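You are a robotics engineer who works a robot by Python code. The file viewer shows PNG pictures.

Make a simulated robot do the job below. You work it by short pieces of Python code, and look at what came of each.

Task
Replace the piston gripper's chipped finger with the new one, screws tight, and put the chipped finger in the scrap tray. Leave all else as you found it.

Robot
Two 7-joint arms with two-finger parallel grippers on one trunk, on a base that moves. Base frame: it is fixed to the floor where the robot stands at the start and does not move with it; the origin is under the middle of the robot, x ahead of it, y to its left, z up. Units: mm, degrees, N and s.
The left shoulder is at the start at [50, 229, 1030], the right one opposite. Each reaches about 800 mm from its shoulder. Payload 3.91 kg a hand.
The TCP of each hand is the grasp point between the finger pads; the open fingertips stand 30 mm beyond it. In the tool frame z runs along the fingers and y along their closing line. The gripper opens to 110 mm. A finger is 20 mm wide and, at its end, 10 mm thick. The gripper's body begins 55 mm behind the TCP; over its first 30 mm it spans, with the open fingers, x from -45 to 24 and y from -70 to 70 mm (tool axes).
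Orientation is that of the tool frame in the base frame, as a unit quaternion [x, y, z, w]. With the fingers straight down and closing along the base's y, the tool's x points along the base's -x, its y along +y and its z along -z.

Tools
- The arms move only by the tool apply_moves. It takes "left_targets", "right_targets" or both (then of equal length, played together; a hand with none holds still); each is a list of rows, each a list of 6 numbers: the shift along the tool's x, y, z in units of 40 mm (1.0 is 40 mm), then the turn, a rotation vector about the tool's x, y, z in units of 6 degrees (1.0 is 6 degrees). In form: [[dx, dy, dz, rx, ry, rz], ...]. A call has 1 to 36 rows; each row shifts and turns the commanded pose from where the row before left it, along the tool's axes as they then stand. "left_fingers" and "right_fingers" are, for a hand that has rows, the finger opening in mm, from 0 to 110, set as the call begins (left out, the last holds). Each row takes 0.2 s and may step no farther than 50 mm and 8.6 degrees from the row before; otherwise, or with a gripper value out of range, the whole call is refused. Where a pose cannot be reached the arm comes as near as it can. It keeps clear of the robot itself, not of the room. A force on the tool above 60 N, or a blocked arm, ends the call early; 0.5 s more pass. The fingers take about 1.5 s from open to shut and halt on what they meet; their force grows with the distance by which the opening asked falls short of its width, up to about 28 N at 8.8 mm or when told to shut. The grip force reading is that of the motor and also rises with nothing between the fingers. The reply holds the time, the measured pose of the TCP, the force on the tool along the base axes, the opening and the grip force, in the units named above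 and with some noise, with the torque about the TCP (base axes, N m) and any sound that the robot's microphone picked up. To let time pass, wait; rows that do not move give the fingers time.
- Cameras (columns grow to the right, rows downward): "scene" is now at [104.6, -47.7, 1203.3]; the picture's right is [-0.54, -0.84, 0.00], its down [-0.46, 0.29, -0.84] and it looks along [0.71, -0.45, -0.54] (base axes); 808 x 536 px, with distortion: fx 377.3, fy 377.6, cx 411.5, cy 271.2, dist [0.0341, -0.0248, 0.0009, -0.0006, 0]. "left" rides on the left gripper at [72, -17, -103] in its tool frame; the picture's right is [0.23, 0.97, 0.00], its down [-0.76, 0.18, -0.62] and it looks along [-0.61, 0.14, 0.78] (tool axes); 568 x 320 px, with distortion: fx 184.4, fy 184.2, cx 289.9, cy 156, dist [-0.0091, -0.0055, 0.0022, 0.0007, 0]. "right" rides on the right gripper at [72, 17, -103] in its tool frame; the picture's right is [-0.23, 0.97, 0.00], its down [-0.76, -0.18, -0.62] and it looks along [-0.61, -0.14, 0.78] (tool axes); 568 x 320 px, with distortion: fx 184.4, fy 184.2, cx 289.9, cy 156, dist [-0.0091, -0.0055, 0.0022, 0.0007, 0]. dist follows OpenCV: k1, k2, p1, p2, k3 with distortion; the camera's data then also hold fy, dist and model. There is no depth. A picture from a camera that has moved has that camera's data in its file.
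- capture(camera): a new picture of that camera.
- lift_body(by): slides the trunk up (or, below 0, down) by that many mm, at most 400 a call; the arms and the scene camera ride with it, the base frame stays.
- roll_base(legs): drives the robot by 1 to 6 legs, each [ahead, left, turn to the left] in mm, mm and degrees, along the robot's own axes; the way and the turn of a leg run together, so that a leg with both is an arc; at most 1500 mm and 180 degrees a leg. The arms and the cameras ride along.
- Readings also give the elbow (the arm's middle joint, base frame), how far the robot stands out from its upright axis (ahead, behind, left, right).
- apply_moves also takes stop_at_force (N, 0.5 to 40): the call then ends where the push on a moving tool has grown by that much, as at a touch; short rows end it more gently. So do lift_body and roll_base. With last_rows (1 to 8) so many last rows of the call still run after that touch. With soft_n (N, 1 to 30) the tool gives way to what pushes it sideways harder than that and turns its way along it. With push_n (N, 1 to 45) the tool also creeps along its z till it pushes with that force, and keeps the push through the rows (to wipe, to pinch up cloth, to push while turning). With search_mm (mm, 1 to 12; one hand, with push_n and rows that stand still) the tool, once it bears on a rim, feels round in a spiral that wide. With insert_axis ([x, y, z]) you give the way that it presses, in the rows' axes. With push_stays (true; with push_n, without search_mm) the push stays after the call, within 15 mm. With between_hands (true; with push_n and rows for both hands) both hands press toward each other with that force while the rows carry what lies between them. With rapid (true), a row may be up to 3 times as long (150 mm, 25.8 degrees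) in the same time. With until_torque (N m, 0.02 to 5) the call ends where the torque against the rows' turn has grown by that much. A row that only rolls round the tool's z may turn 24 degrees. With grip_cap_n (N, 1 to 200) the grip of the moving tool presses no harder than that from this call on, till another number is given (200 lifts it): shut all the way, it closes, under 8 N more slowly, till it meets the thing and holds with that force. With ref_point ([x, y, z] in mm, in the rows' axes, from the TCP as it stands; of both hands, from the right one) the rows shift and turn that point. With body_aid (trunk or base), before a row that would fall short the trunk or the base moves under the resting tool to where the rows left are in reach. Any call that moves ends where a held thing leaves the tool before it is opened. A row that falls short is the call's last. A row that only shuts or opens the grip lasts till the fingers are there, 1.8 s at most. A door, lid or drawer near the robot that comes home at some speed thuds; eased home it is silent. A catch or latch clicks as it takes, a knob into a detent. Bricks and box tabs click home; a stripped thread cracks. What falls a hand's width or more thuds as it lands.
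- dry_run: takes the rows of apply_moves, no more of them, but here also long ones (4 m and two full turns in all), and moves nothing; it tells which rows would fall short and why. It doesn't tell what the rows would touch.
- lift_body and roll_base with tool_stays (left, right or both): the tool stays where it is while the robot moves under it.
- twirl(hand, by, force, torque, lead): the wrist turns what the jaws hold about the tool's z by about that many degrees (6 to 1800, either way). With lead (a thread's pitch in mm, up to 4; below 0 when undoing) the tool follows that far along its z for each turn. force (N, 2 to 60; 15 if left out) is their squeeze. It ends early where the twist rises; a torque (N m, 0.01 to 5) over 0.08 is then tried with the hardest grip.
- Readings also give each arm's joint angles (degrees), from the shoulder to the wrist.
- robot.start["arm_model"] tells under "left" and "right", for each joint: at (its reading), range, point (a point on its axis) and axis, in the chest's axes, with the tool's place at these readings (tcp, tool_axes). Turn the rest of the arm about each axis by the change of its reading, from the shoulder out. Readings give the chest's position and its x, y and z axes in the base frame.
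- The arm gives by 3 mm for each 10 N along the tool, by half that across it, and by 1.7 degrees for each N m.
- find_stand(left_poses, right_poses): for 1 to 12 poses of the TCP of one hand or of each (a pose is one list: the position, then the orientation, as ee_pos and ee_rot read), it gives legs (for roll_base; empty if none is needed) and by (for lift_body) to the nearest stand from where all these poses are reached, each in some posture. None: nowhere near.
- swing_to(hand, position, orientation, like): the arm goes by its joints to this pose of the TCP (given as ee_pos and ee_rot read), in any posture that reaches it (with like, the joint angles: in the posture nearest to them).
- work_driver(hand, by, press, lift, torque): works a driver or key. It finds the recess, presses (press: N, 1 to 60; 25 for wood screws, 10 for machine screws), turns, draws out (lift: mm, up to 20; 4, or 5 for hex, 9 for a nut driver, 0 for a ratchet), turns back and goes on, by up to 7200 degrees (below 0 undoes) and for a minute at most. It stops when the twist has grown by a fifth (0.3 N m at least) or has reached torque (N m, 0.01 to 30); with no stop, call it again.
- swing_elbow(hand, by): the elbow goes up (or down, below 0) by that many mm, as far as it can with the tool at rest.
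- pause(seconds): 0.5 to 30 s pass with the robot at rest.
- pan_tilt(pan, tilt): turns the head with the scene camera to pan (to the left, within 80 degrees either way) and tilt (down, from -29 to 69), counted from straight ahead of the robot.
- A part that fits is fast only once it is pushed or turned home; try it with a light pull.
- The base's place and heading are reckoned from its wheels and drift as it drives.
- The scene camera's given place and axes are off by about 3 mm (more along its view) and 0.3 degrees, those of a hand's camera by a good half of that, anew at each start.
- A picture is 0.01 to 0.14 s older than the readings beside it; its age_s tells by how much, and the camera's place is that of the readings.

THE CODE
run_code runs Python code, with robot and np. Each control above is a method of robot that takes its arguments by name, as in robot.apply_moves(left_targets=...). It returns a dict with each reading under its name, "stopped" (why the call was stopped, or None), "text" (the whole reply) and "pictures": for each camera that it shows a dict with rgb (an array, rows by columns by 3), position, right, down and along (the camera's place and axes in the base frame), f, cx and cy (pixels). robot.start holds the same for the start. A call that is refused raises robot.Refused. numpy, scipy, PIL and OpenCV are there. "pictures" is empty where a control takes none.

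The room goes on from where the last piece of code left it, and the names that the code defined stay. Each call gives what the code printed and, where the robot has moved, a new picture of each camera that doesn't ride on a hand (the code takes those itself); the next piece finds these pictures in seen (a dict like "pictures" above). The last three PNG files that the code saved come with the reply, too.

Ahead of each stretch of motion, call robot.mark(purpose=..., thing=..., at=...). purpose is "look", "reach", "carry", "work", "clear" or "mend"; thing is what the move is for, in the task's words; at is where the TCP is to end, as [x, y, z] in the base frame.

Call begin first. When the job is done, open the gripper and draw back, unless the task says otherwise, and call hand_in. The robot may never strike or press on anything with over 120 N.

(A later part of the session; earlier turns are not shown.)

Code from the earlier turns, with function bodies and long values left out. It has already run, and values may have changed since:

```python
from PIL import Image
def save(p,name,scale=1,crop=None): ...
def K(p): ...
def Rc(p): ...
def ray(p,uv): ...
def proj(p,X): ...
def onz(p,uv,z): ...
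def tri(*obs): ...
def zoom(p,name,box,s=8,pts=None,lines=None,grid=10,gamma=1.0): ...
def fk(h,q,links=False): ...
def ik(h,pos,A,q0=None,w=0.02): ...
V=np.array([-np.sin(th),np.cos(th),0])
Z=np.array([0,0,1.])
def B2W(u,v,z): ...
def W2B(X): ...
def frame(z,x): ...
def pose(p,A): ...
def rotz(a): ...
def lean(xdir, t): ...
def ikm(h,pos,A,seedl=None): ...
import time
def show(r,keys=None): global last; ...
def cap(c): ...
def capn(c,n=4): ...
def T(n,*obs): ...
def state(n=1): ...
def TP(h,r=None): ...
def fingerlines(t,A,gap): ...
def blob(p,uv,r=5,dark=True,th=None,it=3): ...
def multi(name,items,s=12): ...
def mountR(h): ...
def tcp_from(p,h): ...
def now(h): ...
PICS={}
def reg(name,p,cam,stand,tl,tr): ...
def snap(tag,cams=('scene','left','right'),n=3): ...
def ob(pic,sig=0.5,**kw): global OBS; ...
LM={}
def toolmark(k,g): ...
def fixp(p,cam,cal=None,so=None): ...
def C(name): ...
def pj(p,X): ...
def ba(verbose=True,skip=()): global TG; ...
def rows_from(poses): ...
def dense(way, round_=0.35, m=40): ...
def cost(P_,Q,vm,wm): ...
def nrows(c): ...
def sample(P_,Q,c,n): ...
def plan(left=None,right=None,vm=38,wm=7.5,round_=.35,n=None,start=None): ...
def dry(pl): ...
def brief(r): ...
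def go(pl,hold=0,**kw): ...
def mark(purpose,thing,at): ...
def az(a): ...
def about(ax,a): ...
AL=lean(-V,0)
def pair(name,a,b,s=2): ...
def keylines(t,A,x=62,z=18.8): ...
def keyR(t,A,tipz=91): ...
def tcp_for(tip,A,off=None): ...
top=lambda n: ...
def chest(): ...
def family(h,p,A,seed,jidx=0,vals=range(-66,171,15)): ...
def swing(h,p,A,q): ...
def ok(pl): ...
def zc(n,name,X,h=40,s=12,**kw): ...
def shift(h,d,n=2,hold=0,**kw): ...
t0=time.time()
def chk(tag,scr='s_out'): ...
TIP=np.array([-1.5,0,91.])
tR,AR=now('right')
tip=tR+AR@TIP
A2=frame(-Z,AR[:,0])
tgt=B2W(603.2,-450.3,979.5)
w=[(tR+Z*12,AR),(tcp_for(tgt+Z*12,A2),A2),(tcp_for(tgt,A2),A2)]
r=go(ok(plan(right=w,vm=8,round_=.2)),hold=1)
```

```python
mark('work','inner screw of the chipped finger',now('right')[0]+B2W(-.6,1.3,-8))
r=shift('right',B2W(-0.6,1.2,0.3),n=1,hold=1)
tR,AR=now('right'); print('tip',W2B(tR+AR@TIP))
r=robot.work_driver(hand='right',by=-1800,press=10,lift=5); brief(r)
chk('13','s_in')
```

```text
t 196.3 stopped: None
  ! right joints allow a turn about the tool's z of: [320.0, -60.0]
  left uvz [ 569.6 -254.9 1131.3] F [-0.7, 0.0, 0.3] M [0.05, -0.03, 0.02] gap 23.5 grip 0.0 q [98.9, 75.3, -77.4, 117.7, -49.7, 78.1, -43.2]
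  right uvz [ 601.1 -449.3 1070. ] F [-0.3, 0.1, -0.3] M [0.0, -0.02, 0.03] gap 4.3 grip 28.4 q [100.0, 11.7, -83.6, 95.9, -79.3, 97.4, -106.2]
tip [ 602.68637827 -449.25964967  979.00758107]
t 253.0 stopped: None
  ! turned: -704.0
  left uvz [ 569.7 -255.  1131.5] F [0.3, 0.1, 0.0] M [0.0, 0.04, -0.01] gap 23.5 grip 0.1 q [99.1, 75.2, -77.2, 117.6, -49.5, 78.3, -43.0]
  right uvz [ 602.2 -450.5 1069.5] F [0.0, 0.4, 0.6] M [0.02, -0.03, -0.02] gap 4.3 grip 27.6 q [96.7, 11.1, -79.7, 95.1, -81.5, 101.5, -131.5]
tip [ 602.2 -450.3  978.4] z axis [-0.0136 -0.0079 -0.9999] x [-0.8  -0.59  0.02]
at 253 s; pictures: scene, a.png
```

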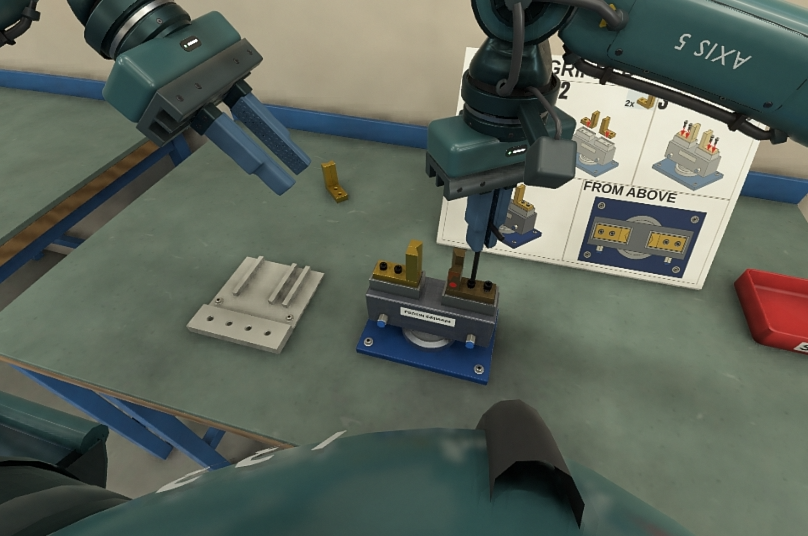

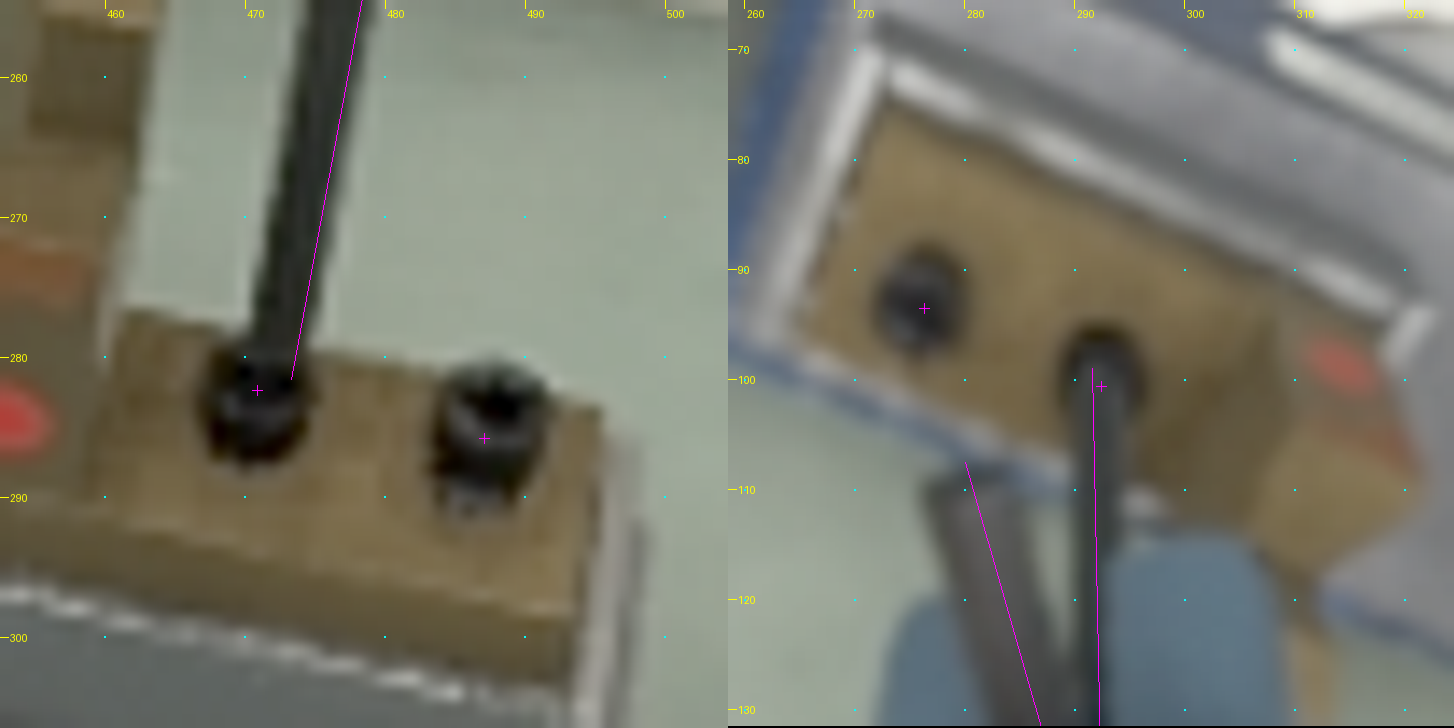

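```python
r=robot.work_driver(hand='right',by=-1500,press=10,lift=5); brief(r)
chk('14','s_in')
```

```text
t 306.9 stopped: None
  ! turned: -979.0
  left uvz [ 569.7 -255.  1131.5] F [0.1, 0.0, -0.1] M [-0.03, 0.02, 0.0] gap 23.5 grip 0.1 q [99.1, 75.2, -77.3, 117.6, -49.5, 78.3, -43.0]
  right uvz [ 603.1 -450.2 1072.4] F [-0.1, -0.2, 0.5] M [0.0, 0.0, -0.02] gap 4.3 grip 28.1 q [98.6, 11.4, -81.4, 94.8, -79.8, 99.9, -129.1]
tip [ 603.  -450.1  981.4] z axis [-0.0143 -0.0075 -0.9999] x [-0.83 -0.55  0.02]
at 307 s; pictures: scene, a.png
```

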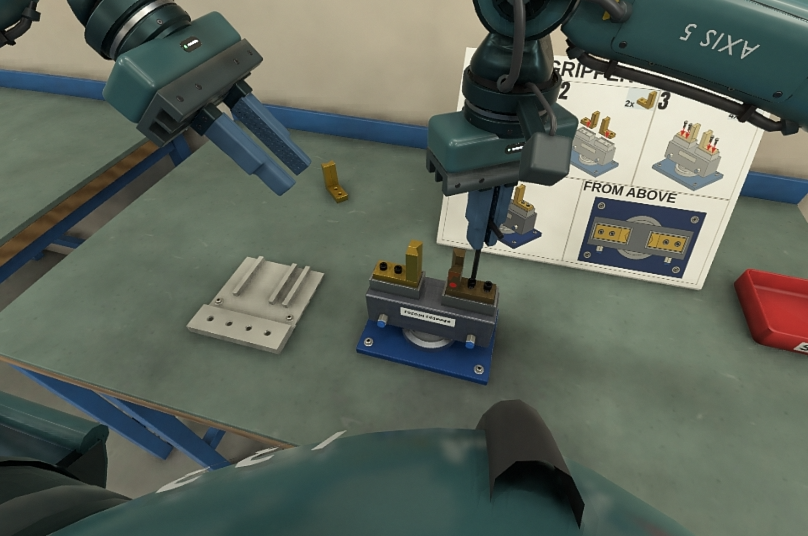

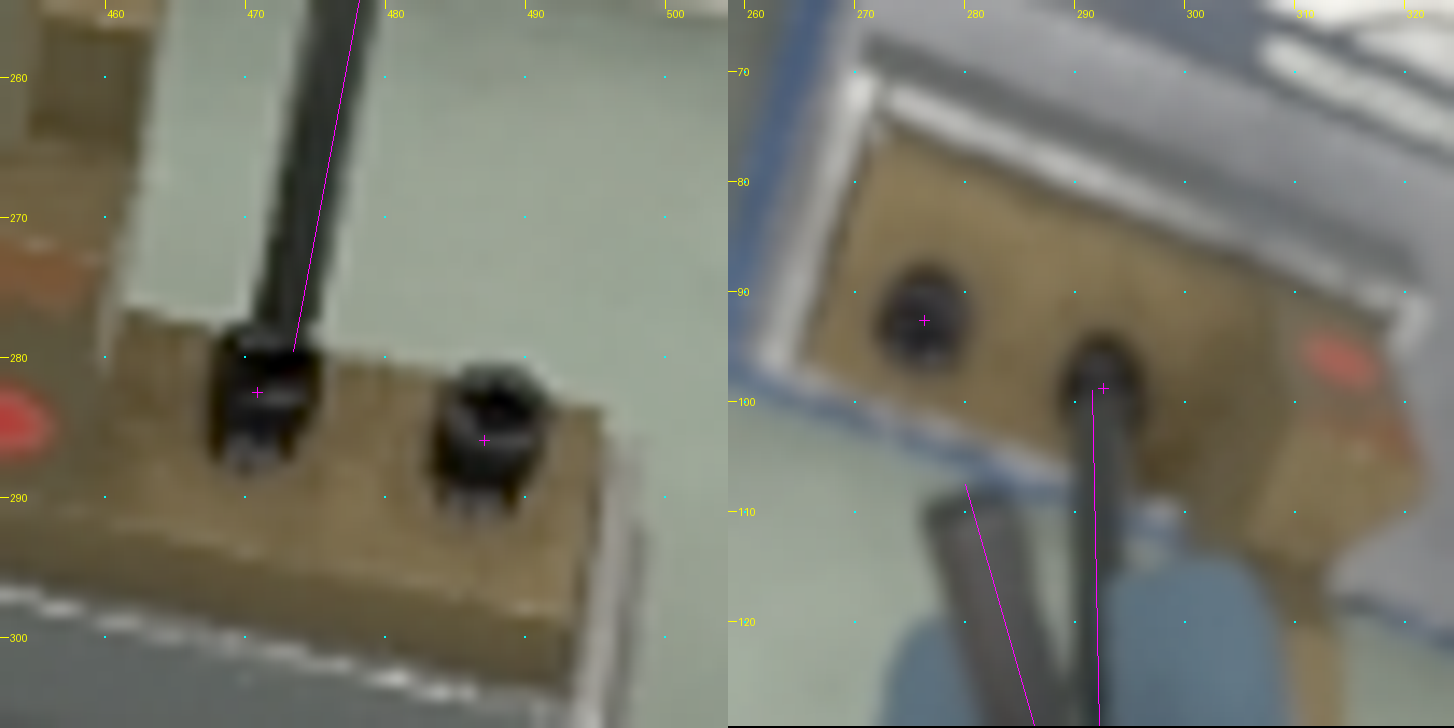

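```python
r=robot.work_driver(hand='right',by=-540,press=10,lift=5); brief(r)
chk('15','s_in')
```

```text
t 336.2 stopped: None
  ! turned: -539.0
  left uvz [ 569.7 -255.  1131.5] F [0.1, 0.4, 0.1] M [0.01, -0.02, -0.02] gap 23.5 grip 0.1 q [99.2, 75.2, -77.2, 117.5, -49.4, 78.4, -42.9]
  right uvz [ 602.2 -449.9 1067.5] F [-0.3, 0.7, -0.5] M [0.0, 0.0, 0.04] gap 4.3 grip 27.9 q [99.3, 11.6, -82.7, 95.4, -79.7, 98.7, -108.1]
tip [ 603.1 -450.4  976.5] z axis [-0.0069 -0.0087 -0.9999] x [-0.98 -0.22  0.01]
at 336 s; pictures: scene, a.png
```

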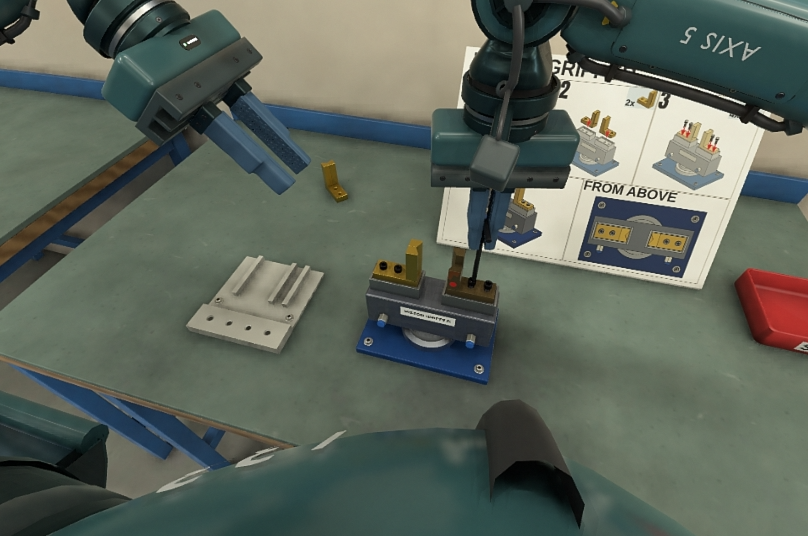

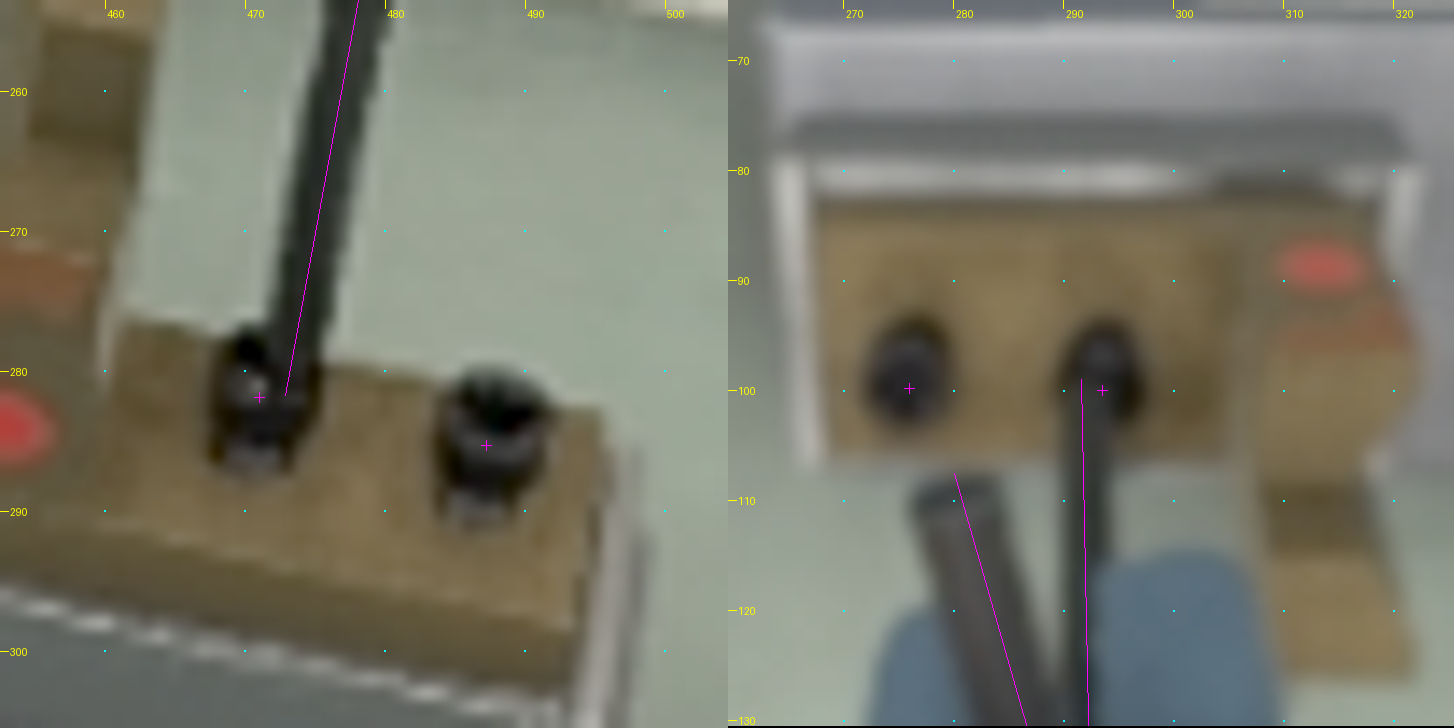

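```python
tR,AR=now('right'); ADR=frame(-Z,AR[:,0])
RPARK=(B2W(590,-705,1135),ADR)
mark('clear','hex key',RPARK[0])
r=go(ok(plan(right=[(tR+Z*50,ADR),RPARK],round_=.3)))
w=[(B2W(595,-420,1095),lean(-V,8)),(B2W(603.9,-468.5,1075),AL),(B2W(603.9,-468.5,1022),AL)]
mark('reach','outer screw',B2W(603.9,-468.5,999.5))
r=go(ok(plan(left=w,vm=30)),hold=1,left_fingers=24)
snap('16')
tL,A_L=now('left'); print(W2B(A_L[:,2]),W2B(A_L[:,0]))
lad=[LM[k]+Z*z for k in ('s_in','s_out') for z in (-3.3,7.5)]
zc('S16','a.png',LM['s_out']+Z*10,h=40,s=12,lines=fingerlines(tL,A_L,24),pts=lad,gamma=.6)
zc('L16','b.png',LM['s_out']+Z*10,h=45,s=11,lines=fingerlines(tL,A_L,24),pts=lad,gamma=.6)
save(C('R16'),'c.png',2)
```

```text
t 338.8 stopped: None
  ! right joints allow a turn about the tool's z of: [320.0, -40.0]
  left uvz [ 569.6 -255.1 1131.7] F [-0.1, 0.0, 0.0] M [0.03, 0.01, 0.0] gap 23.5 grip 0.0 q [99.4, 75.1, -77.1, 117.4, -49.4, 78.5, -42.8]
  right uvz [ 590.7 -706.1 1135.2] F [0.6, 0.5, 0.5] M [0.0, 0.01, 0.02] gap 4.3 grip 28.6 q [113.6, 55.3, -86.5, 111.7, -68.6, 106.0, -133.4]
t 341.6 stopped: None
  ! left joints allow a turn about the tool's z of: [160.0, -220.0]
  left uvz [ 605.5 -467.5 1022.5] F [0.0, -0.2, -0.5] M [-0.02, -0.01, -0.02] gap 23.5 grip 0.1 q [104.4, 16.3, -96.6, 100.8, -76.9, 85.1, -6.2]
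  right uvz [ 590.4 -705.9 1135.6] F [-0.2, -0.3, -1.1] M [-0.01, 0.01, 0.01] gap 4.3 grip 28.1 q [113.3, 55.3, -86.5, 112.0, -68.9, 105.8, -133.3]
[ 0.00067828  0.00456602 -0.99998935] [ 0.00055688 -0.99998942 -0.00456564]
at 342 s; pictures: scene, a.png, b.png, c.png
```

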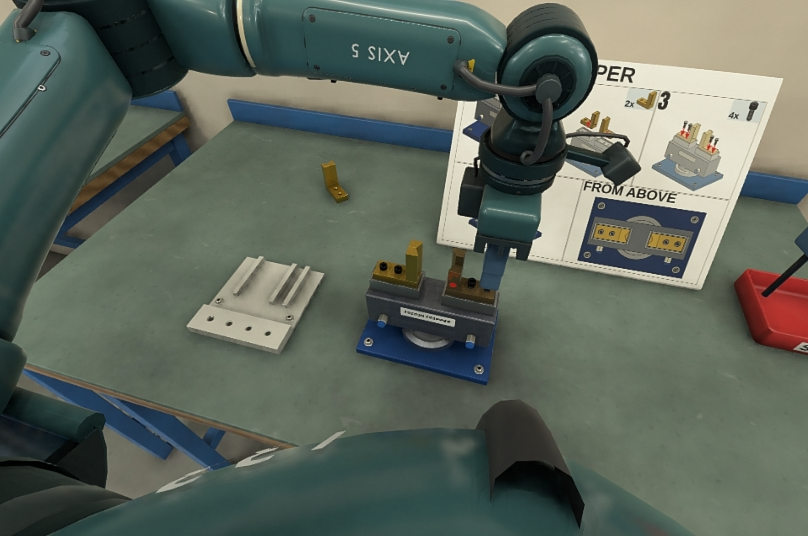

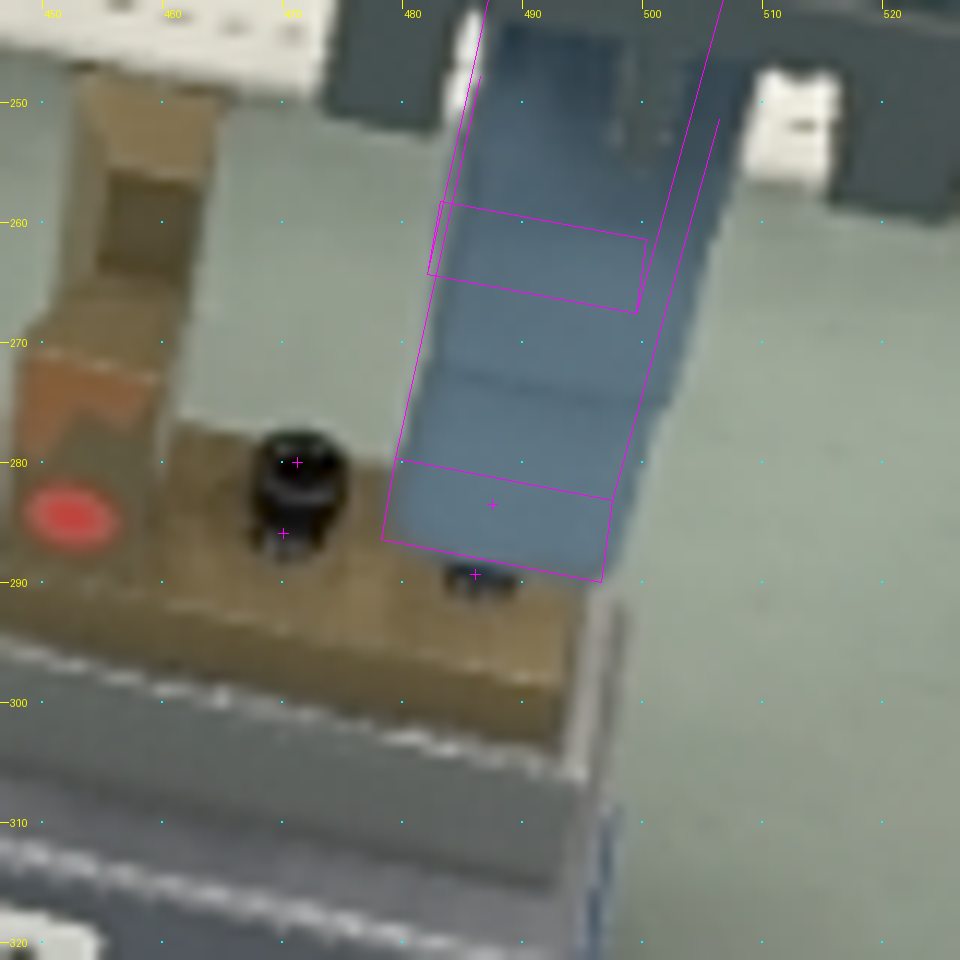

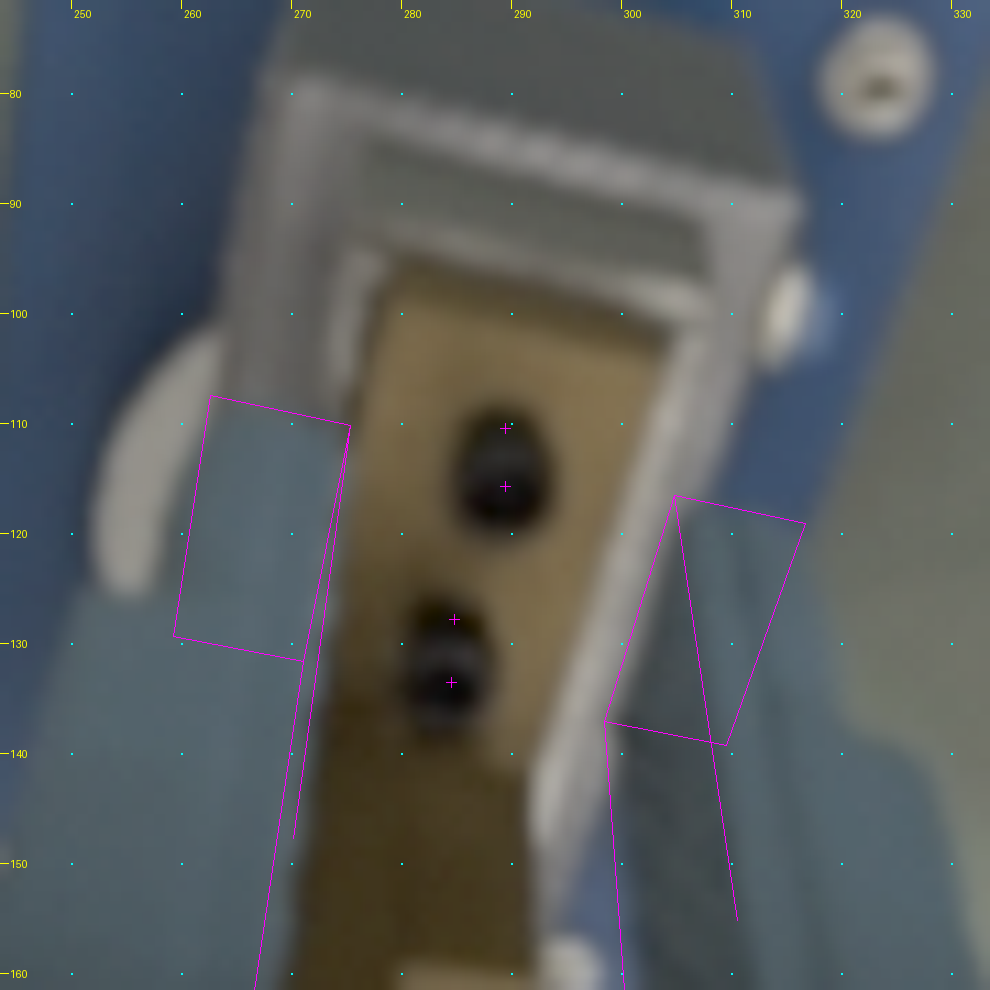

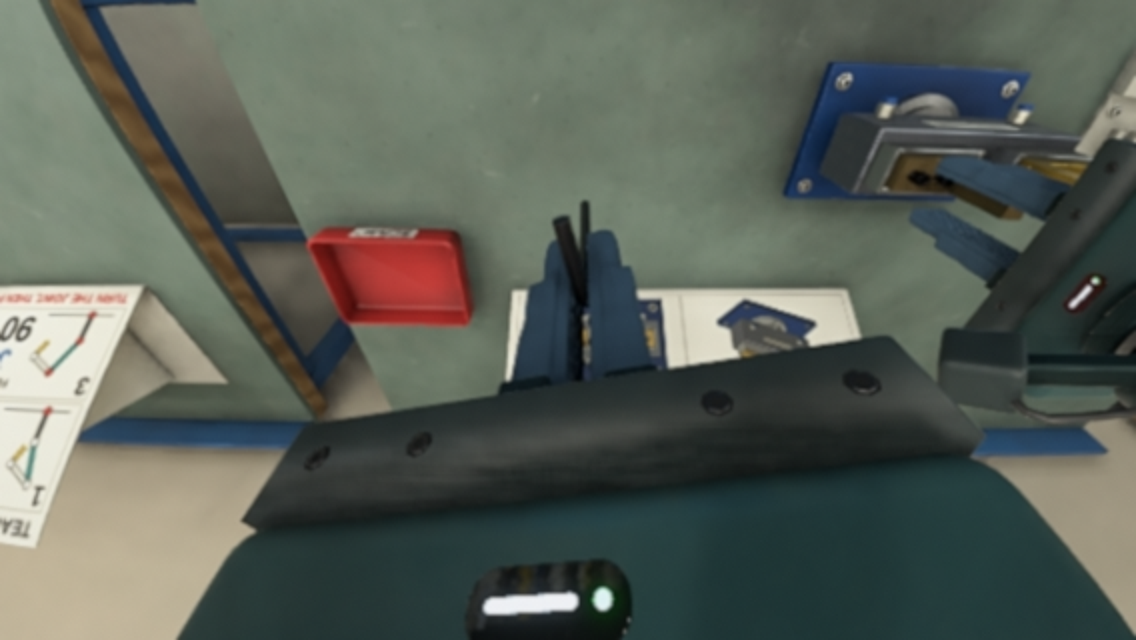

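```python
def goto(h,p,A=None,vm=12,hold=1,**kw):
    A=now(h)[1] if A is None else A
    return go(plan(**{h:[(np.array(p,float),A)]},vm=vm),hold=hold,**kw)
AS=lean(az(-90.8),0)
r=goto('left',B2W(604.3,-467.9,1000),AS,left_fingers=20)
snap('17',('scene','left'))
tL,A_L=now('left'); print(W2B(A_L[:,2]),W2B(A_L[:,0]))
zc('L17','b.png',LM['s_out']+Z*10,h=45,s=11,lines=fingerlines(tL,A_L,20),pts=lad,gamma=.6)
```

```text
t 342.7 stopped: None
  ! left joints allow a turn about the tool's z of: [160.0, -210.0]
  left uvz [ 606.1 -468.9  998. ] F [0.0, 0.3, 0.1] M [-0.02, 0.02, 0.0] gap 19.7 grip 0.1 q [102.1, 16.2, -98.2, 101.6, -79.6, 82.7, -6.0]
  right uvz [ 590.5 -705.8 1135.7] F [-0.7, 0.3, 0.2] M [0.01, 0.02, 0.0] gap 4.3 grip 28.3 q [113.3, 55.3, -86.5, 111.9, -68.9, 105.8, -133.3]
[ 0.00148382 -0.00338435 -0.99999317] [-0.00716608 -0.99996863  0.00337363]
at 343 s; pictures: scene, b.png
```

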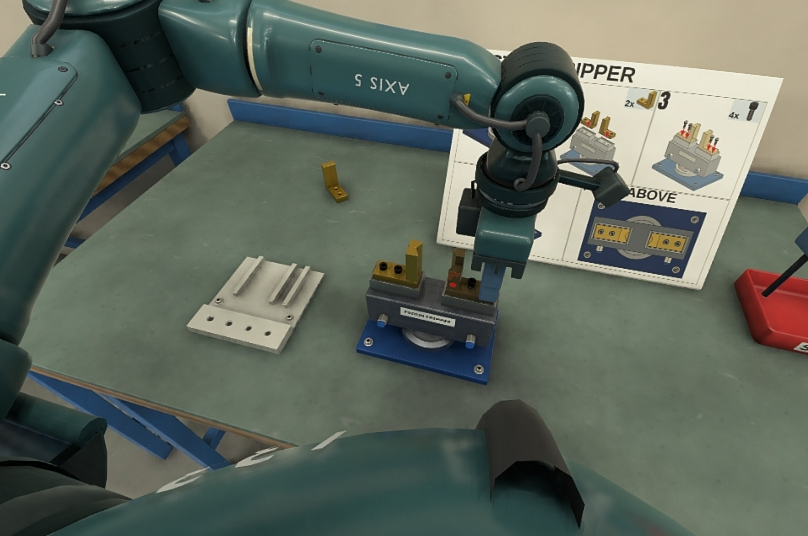

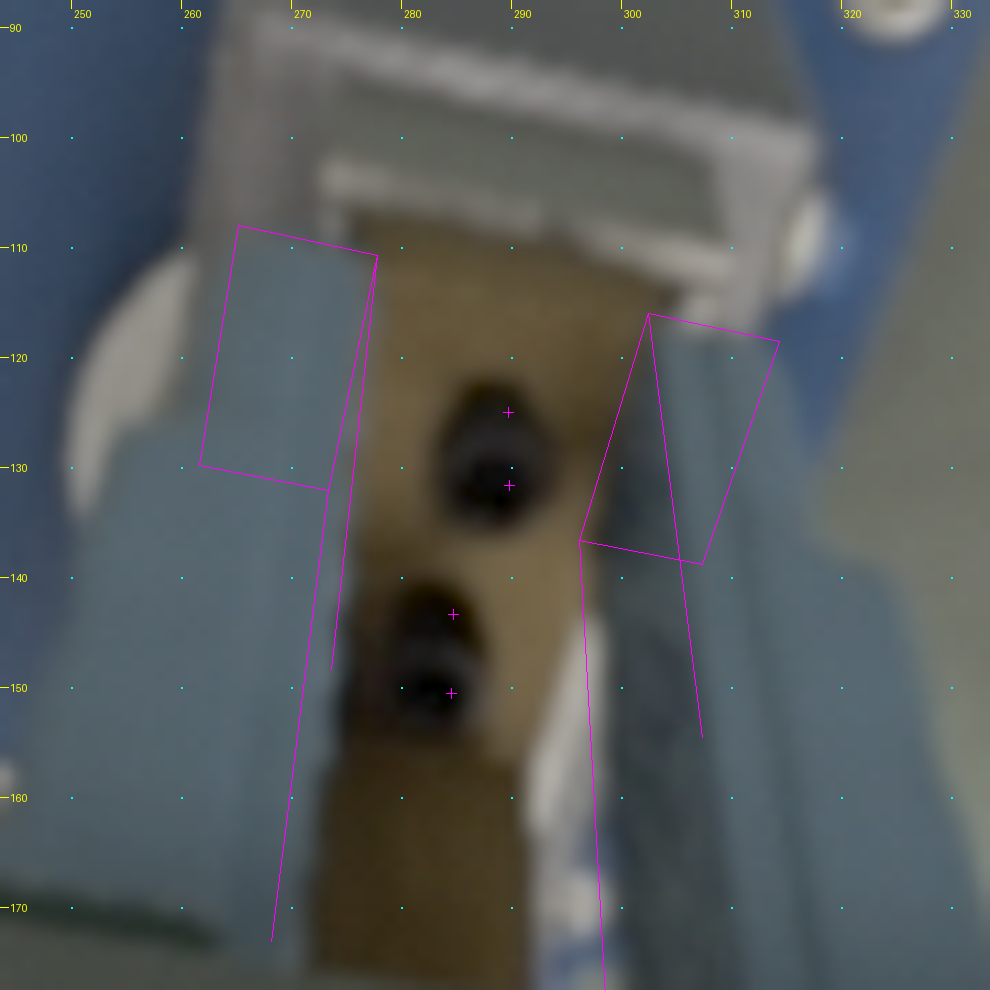

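```python
def intool(n,uv,zt_,h=None):
    d=PICS[n]; h=h or d['cam']; t,A=d[h]; o,dd=ray(fixp(d['p'],d['cam']),uv); o=A.T@(o-t); dd=A.T@dd
    return o+dd*(zt_-o[2])/dd[2]
print(intool('L17',(288.2,131.5),21))
r=shift('left',B2W(-0.8,0,0.5),n=1,left_fingers=0,hold=4)
G_OUT=now('left')
mark('carry','outer screw',B2W(538.6,-187.7,900))
r=shift('left',Z*30,n=6,stop_at_force=8)
snap('18')
tL,A_L=now('left')
zc('L18','b.png',tL+A_L[:,2]*30,h=45,s=11,pts=lad,gamma=.6)
zc('S18','a.png',tL+A_L[:,2]*40,h=40,s=12,pts=lad,gamma=.6)
zc('R18','c.png',tL+A_L[:,2]*40,h=30,s=14,pts=lad,gamma=.6)
```

```text
[-1.30254082  0.9477721  21.        ]
t 344.3 stopped: None
  ! left joints allow a turn about the tool's z of: [160.0, -210.0]
  left uvz [ 603.  -468.7 1000.3] F [-0.5, 0.1, -0.4] M [0.03, -0.02, 0.01] gap 9.0 grip 27.7 q [102.2, 16.2, -98.0, 101.8, -79.5, 82.8, -5.8]
  right uvz [ 590.5 -705.8 1135.7] F [-0.1, 0.2, 0.9] M [0.0, 0.0, 0.02] gap 4.3 grip 27.5 q [113.3, 55.3, -86.5, 111.9, -68.9, 105.8, -133.3]
t 345.9 stopped: None
  ! left joints allow a turn about the tool's z of: [160.0, -220.0]
  left uvz [ 602.2 -469.9 1031.1] F [-0.3, 0.1, 0.1] M [0.0, -0.03, -0.01] gap 9.0 grip 27.9 q [104.8, 16.5, -95.5, 101.1, -76.4, 85.7, -6.4]
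  right uvz [ 590.5 -705.8 1135.7] F [-0.6, 0.3, -0.3] M [-0.01, 0.05, 0.02] gap 4.3 grip 27.9 q [113.3, 55.3, -86.5, 111.9, -68.9, 105.8, -133.3]
at 346 s; pictures: scene, b.png, a.png, c.png
```

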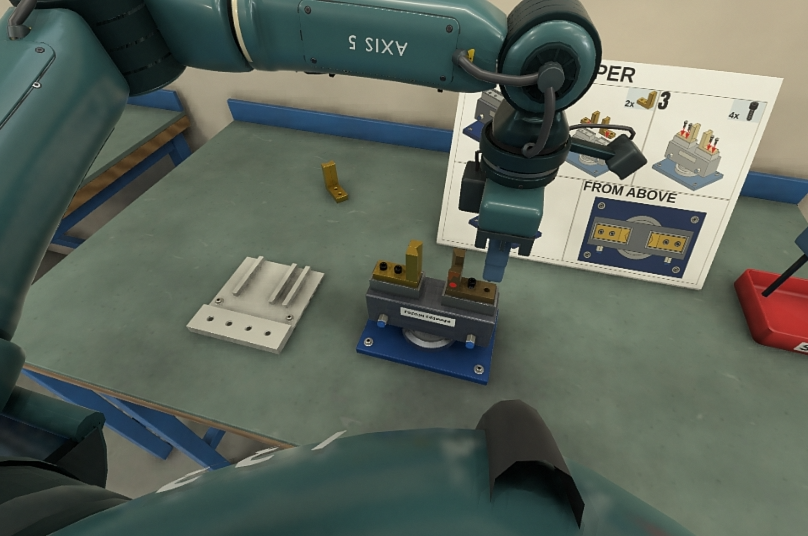

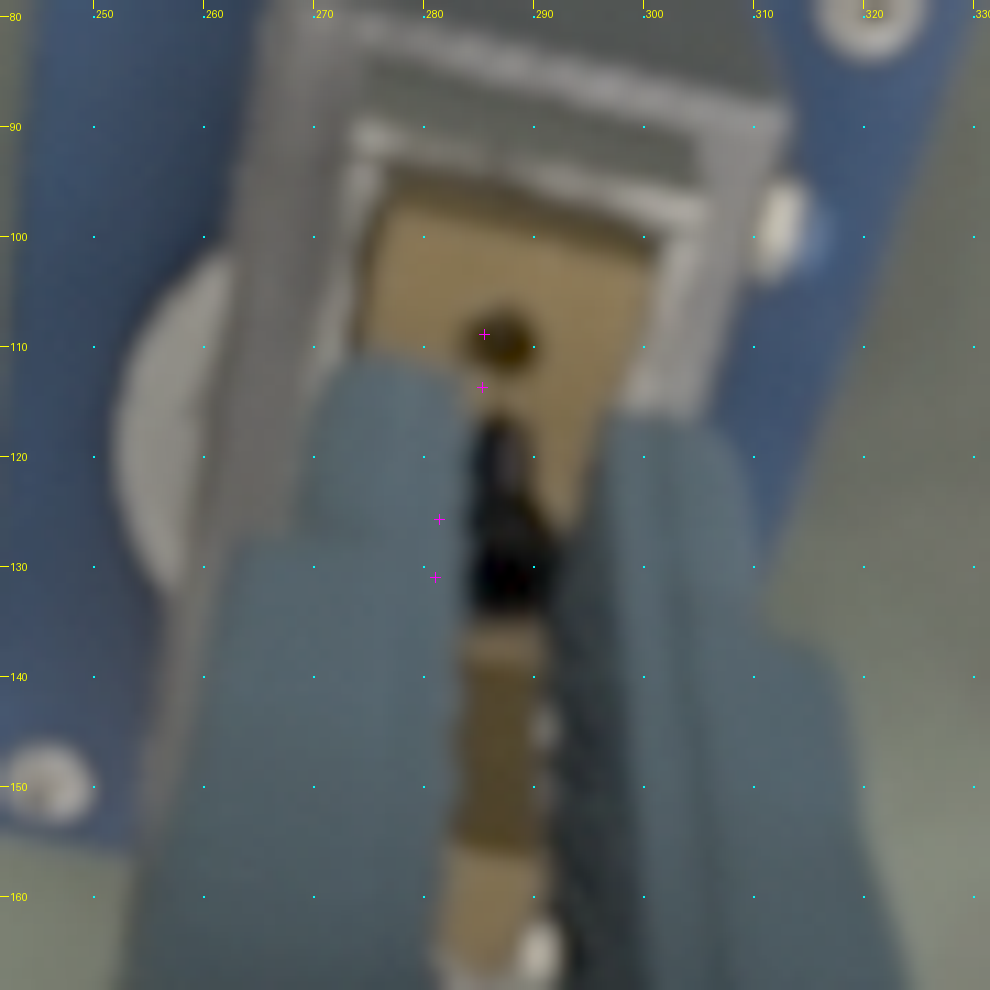

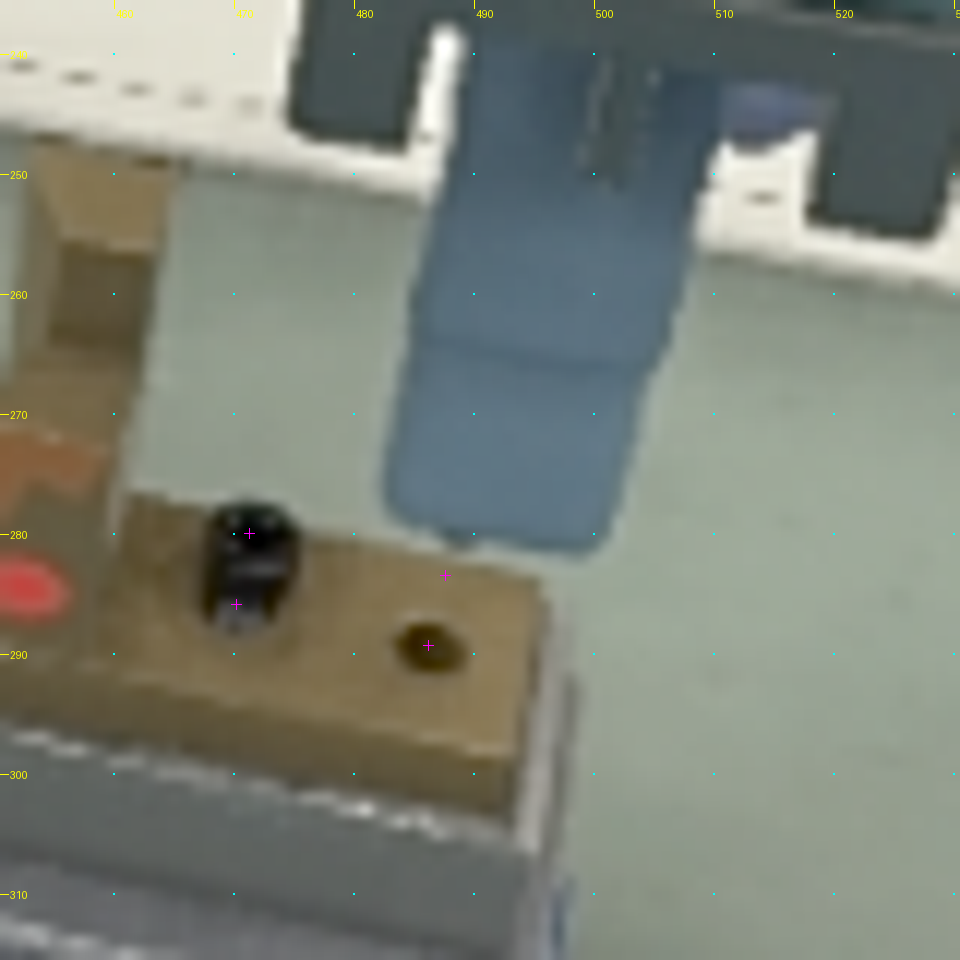

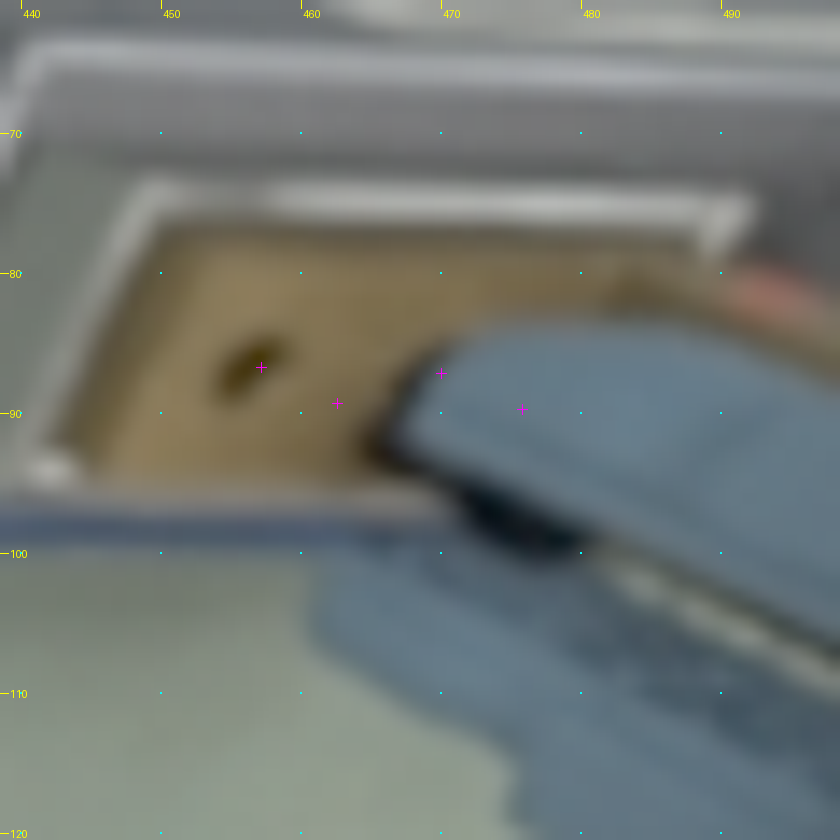

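```python
for z in (40,43,45,47,49): print(z,intool('L18',(287.0,118.7),z).round(1))
print('head',intool('L18',(287.3,130.5),23.3).round(1))
tL,A_L=now('left')
w=[(B2W(580,-462,1075),AS),(B2W(540,-215,1010),AS),(B2W(538.6,-188.7,918),AS)]
mark('carry','outer screw to the rack',B2W(538.6,-188.7,897))
r=go(ok(plan(left=w,vm=34,round_=.3)),hold=1)
snap('19',('scene','left'))
tL,A_L=now('left')
def screwline(t,A,x=-1,z0=23,z1=45): return [[t+A@np.array([x,0,z0]),t+A@np.array([x,0,z1])]]
HP=[LM[k] for k in ('h1','h2','h3','h4')]
zc('L19','b.png',tL+A_L[:,2]*40,h=40,s=12,pts=HP,lines=screwline(tL,A_L),gamma=.7)
zc('S19','a.png',tL+A_L[:,2]*45,h=30,s=14,pts=HP,lines=screwline(tL,A_L),gamma=.7)
```

```text
40 [-0.1 -0.5 40. ]
43 [-1.6 -0.1 43. ]
45 [-2.6  0.1 45. ]
47 [-3.6  0.3 47. ]
49 [-4.6  0.5 49. ]
head [-1.9  0.3 23.3]
t 349.1 stopped: None
  ! left joints allow a turn about the tool's z of: [140.0, -200.0]
  left uvz [ 538.7 -189.2  916.6] F [0.5, -0.1, 0.5] M [-0.02, 0.0, -0.04] gap 9.0 grip 28.0 q [92.1, 73.3, -105.2, 130.8, -98.3, 79.7, -32.3]
  right uvz [ 590.5 -705.9 1135.6] F [-0.6, -0.7, -0.3] M [0.01, 0.05, -0.01] gap 4.3 grip 27.9 q [112.9, 55.5, -86.8, 112.4, -69.3, 105.3, -133.2]
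at 349 s; pictures: scene, b.png, a.png
```

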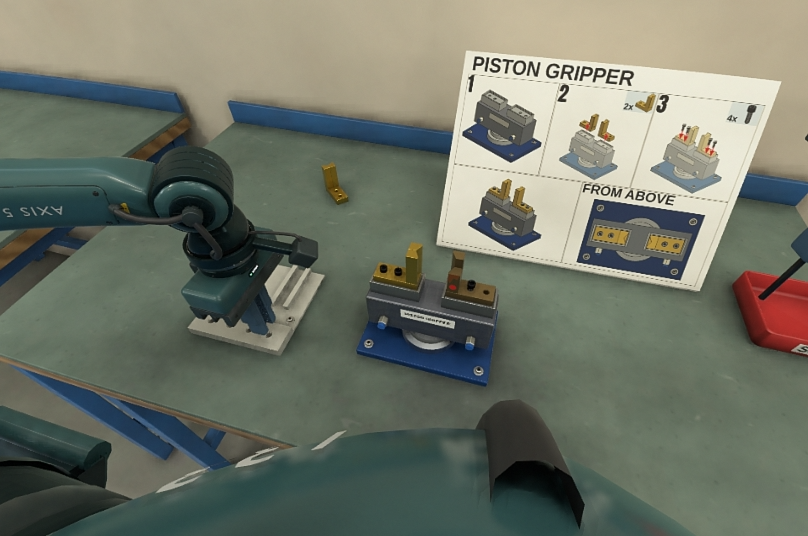

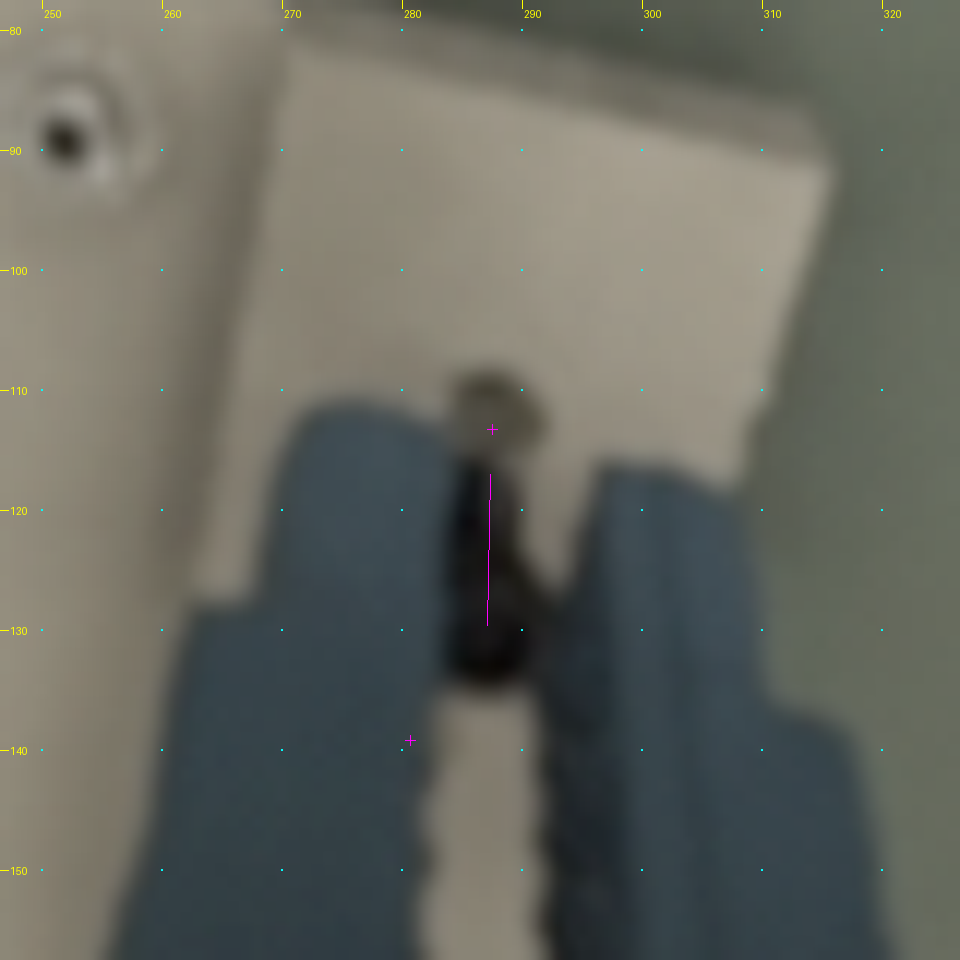

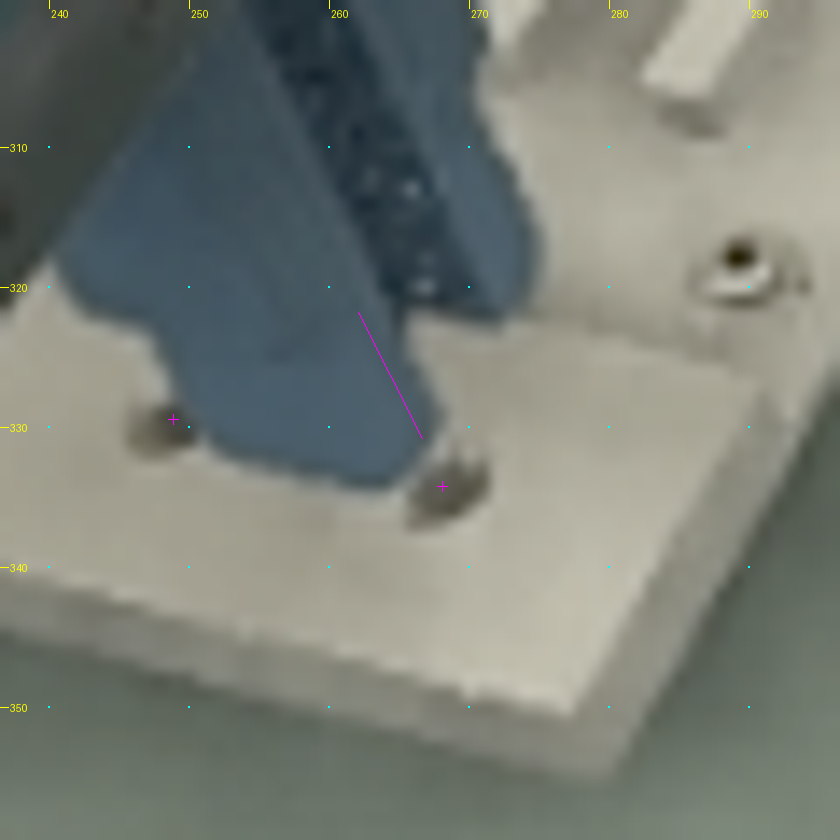

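```python
print(intool('L19',(287.7,112.6),53.3).round(1))
r=go({'left_targets':[[0.7/40,0,3/40,0,0,0]]+[[0,0,3/40,0,0,0]]*6},stop_at_force=4)
snap('20',('scene','left'))
tL,A_L=now('left')
zc('L20','b.png',tL+A_L[:,2]*40,h=40,s=12,pts=HP,lines=screwline(tL,A_L),gamma=.7)
```

```text
[-0.6  0.2 53.3]
t 350.8 stopped: None
  ! left joints allow a turn about the tool's z of: [140.0, -200.0]
  left uvz [ 540.7 -188.7  898.1] F [-0.6, 0.9, -0.6] M [0.02, -0.01, 0.0] gap 9.0 grip 27.7 q [89.4, 72.4, -106.4, 129.5, -101.1, 77.2, -32.1]
  right uvz [ 590.6 -705.8 1135.6] F [0.2, -1.1, -0.7] M [0.01, 0.01, -0.02] gap 4.3 grip 27.8 q [112.9, 55.5, -86.8, 112.4, -69.3, 105.3, -133.2]
at 351 s; pictures: scene, b.png
```

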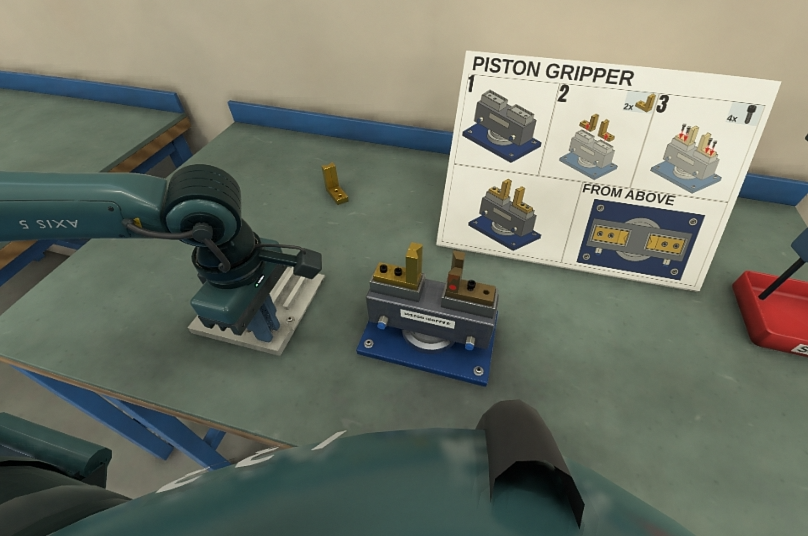

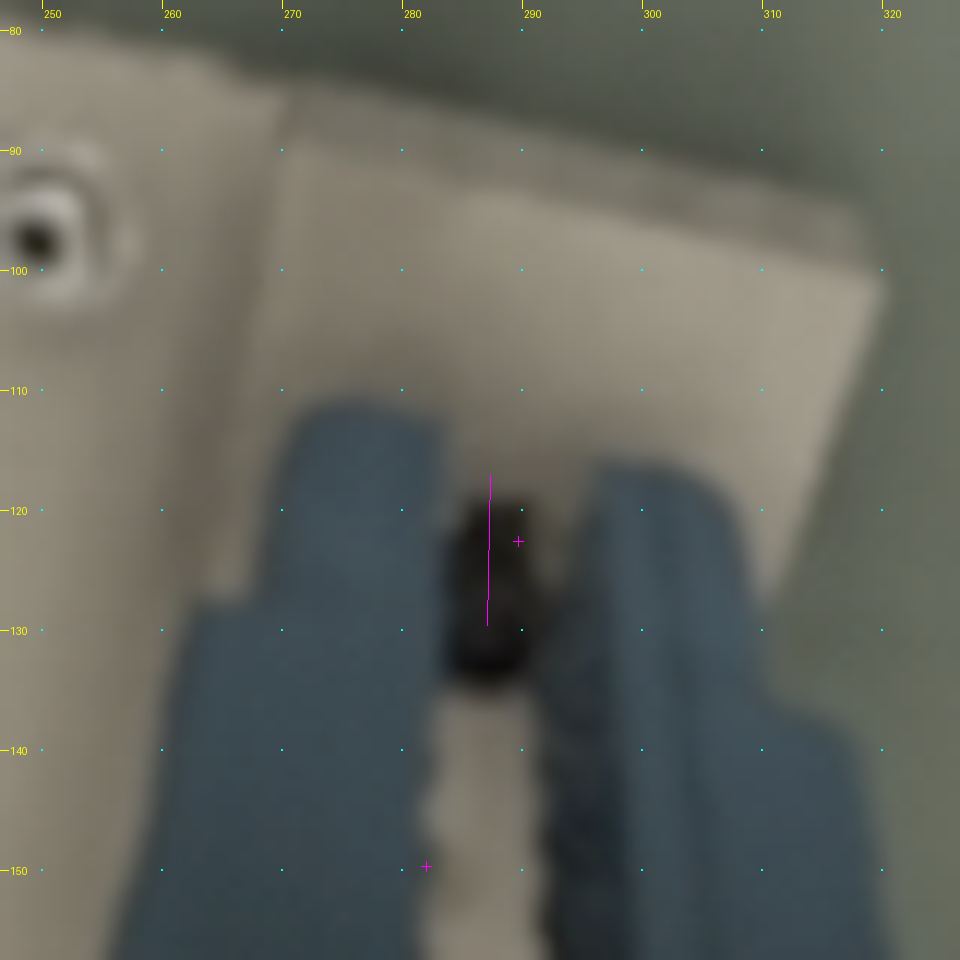

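```python
mark('clear','outer screw',now('left')[0]+Z*40)
r=go({'left_targets':[[0,0,1/40,0,0,0]]},left_fingers=22,hold=2)
PUT4=now('left')
tL,A_L=now('left')
w=[(tL+Z*45,AS),(B2W(555,-250,1040),AS),(B2W(603,-452,1095),AS),(B2W(604,-452,1050),AS),(B2W(604,-451.5,1002),AS)]
mark('reach','inner screw',w[-1][0])
r=go(ok(plan(left=w,vm=32,round_=.3)),hold=1)
snap('21',('scene','left'))
tL,A_L=now('left')
zc('L21','b.png',tL+A_L[:,2]*30,h=40,s=12,pts=lad,gamma=.6)
zc('S21','a.png',LM['h4'],h=30,s=14,gamma=.7)
```

```text
t 351.5 stopped: None
  ! left joints allow a turn about the tool's z of: [140.0, -200.0]
  left uvz [ 540.1 -190.1  895.3] F [0.6, 0.6, 0.3] M [0.03, 0.02, 0.01] gap 21.7 grip 0.0 q [89.2, 72.4, -106.4, 129.4, -101.3, 77.0, -32.1]
  right uvz [ 590.5 -705.8 1135.7] F [0.4, -0.5, -0.6] M [0.02, 0.0, 0.02] gap 4.3 grip 27.9 q [112.9, 55.5, -86.8, 112.4, -69.3, 105.3, -133.2]
t 355.2 stopped: None
  ! left joints allow a turn about the tool's z of: [160.0, -210.0]
  left uvz [ 606.2 -449.2 1002.3] F [-0.4, 0.5, 0.2] M [0.0, 0.01, 0.0] gap 21.7 grip 0.1 q [100.5, 19.8, -96.6, 103.8, -81.0, 84.8, -7.4]
  right uvz [ 590.6 -706.  1135.6] F [0.5, -0.2, -0.4] M [0.0, -0.03, 0.02] gap 4.3 grip 27.9 q [112.9, 55.5, -86.8, 112.4, -69.3, 105.3, -133.2]
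at 355 s; pictures: scene, b.png, a.png
```

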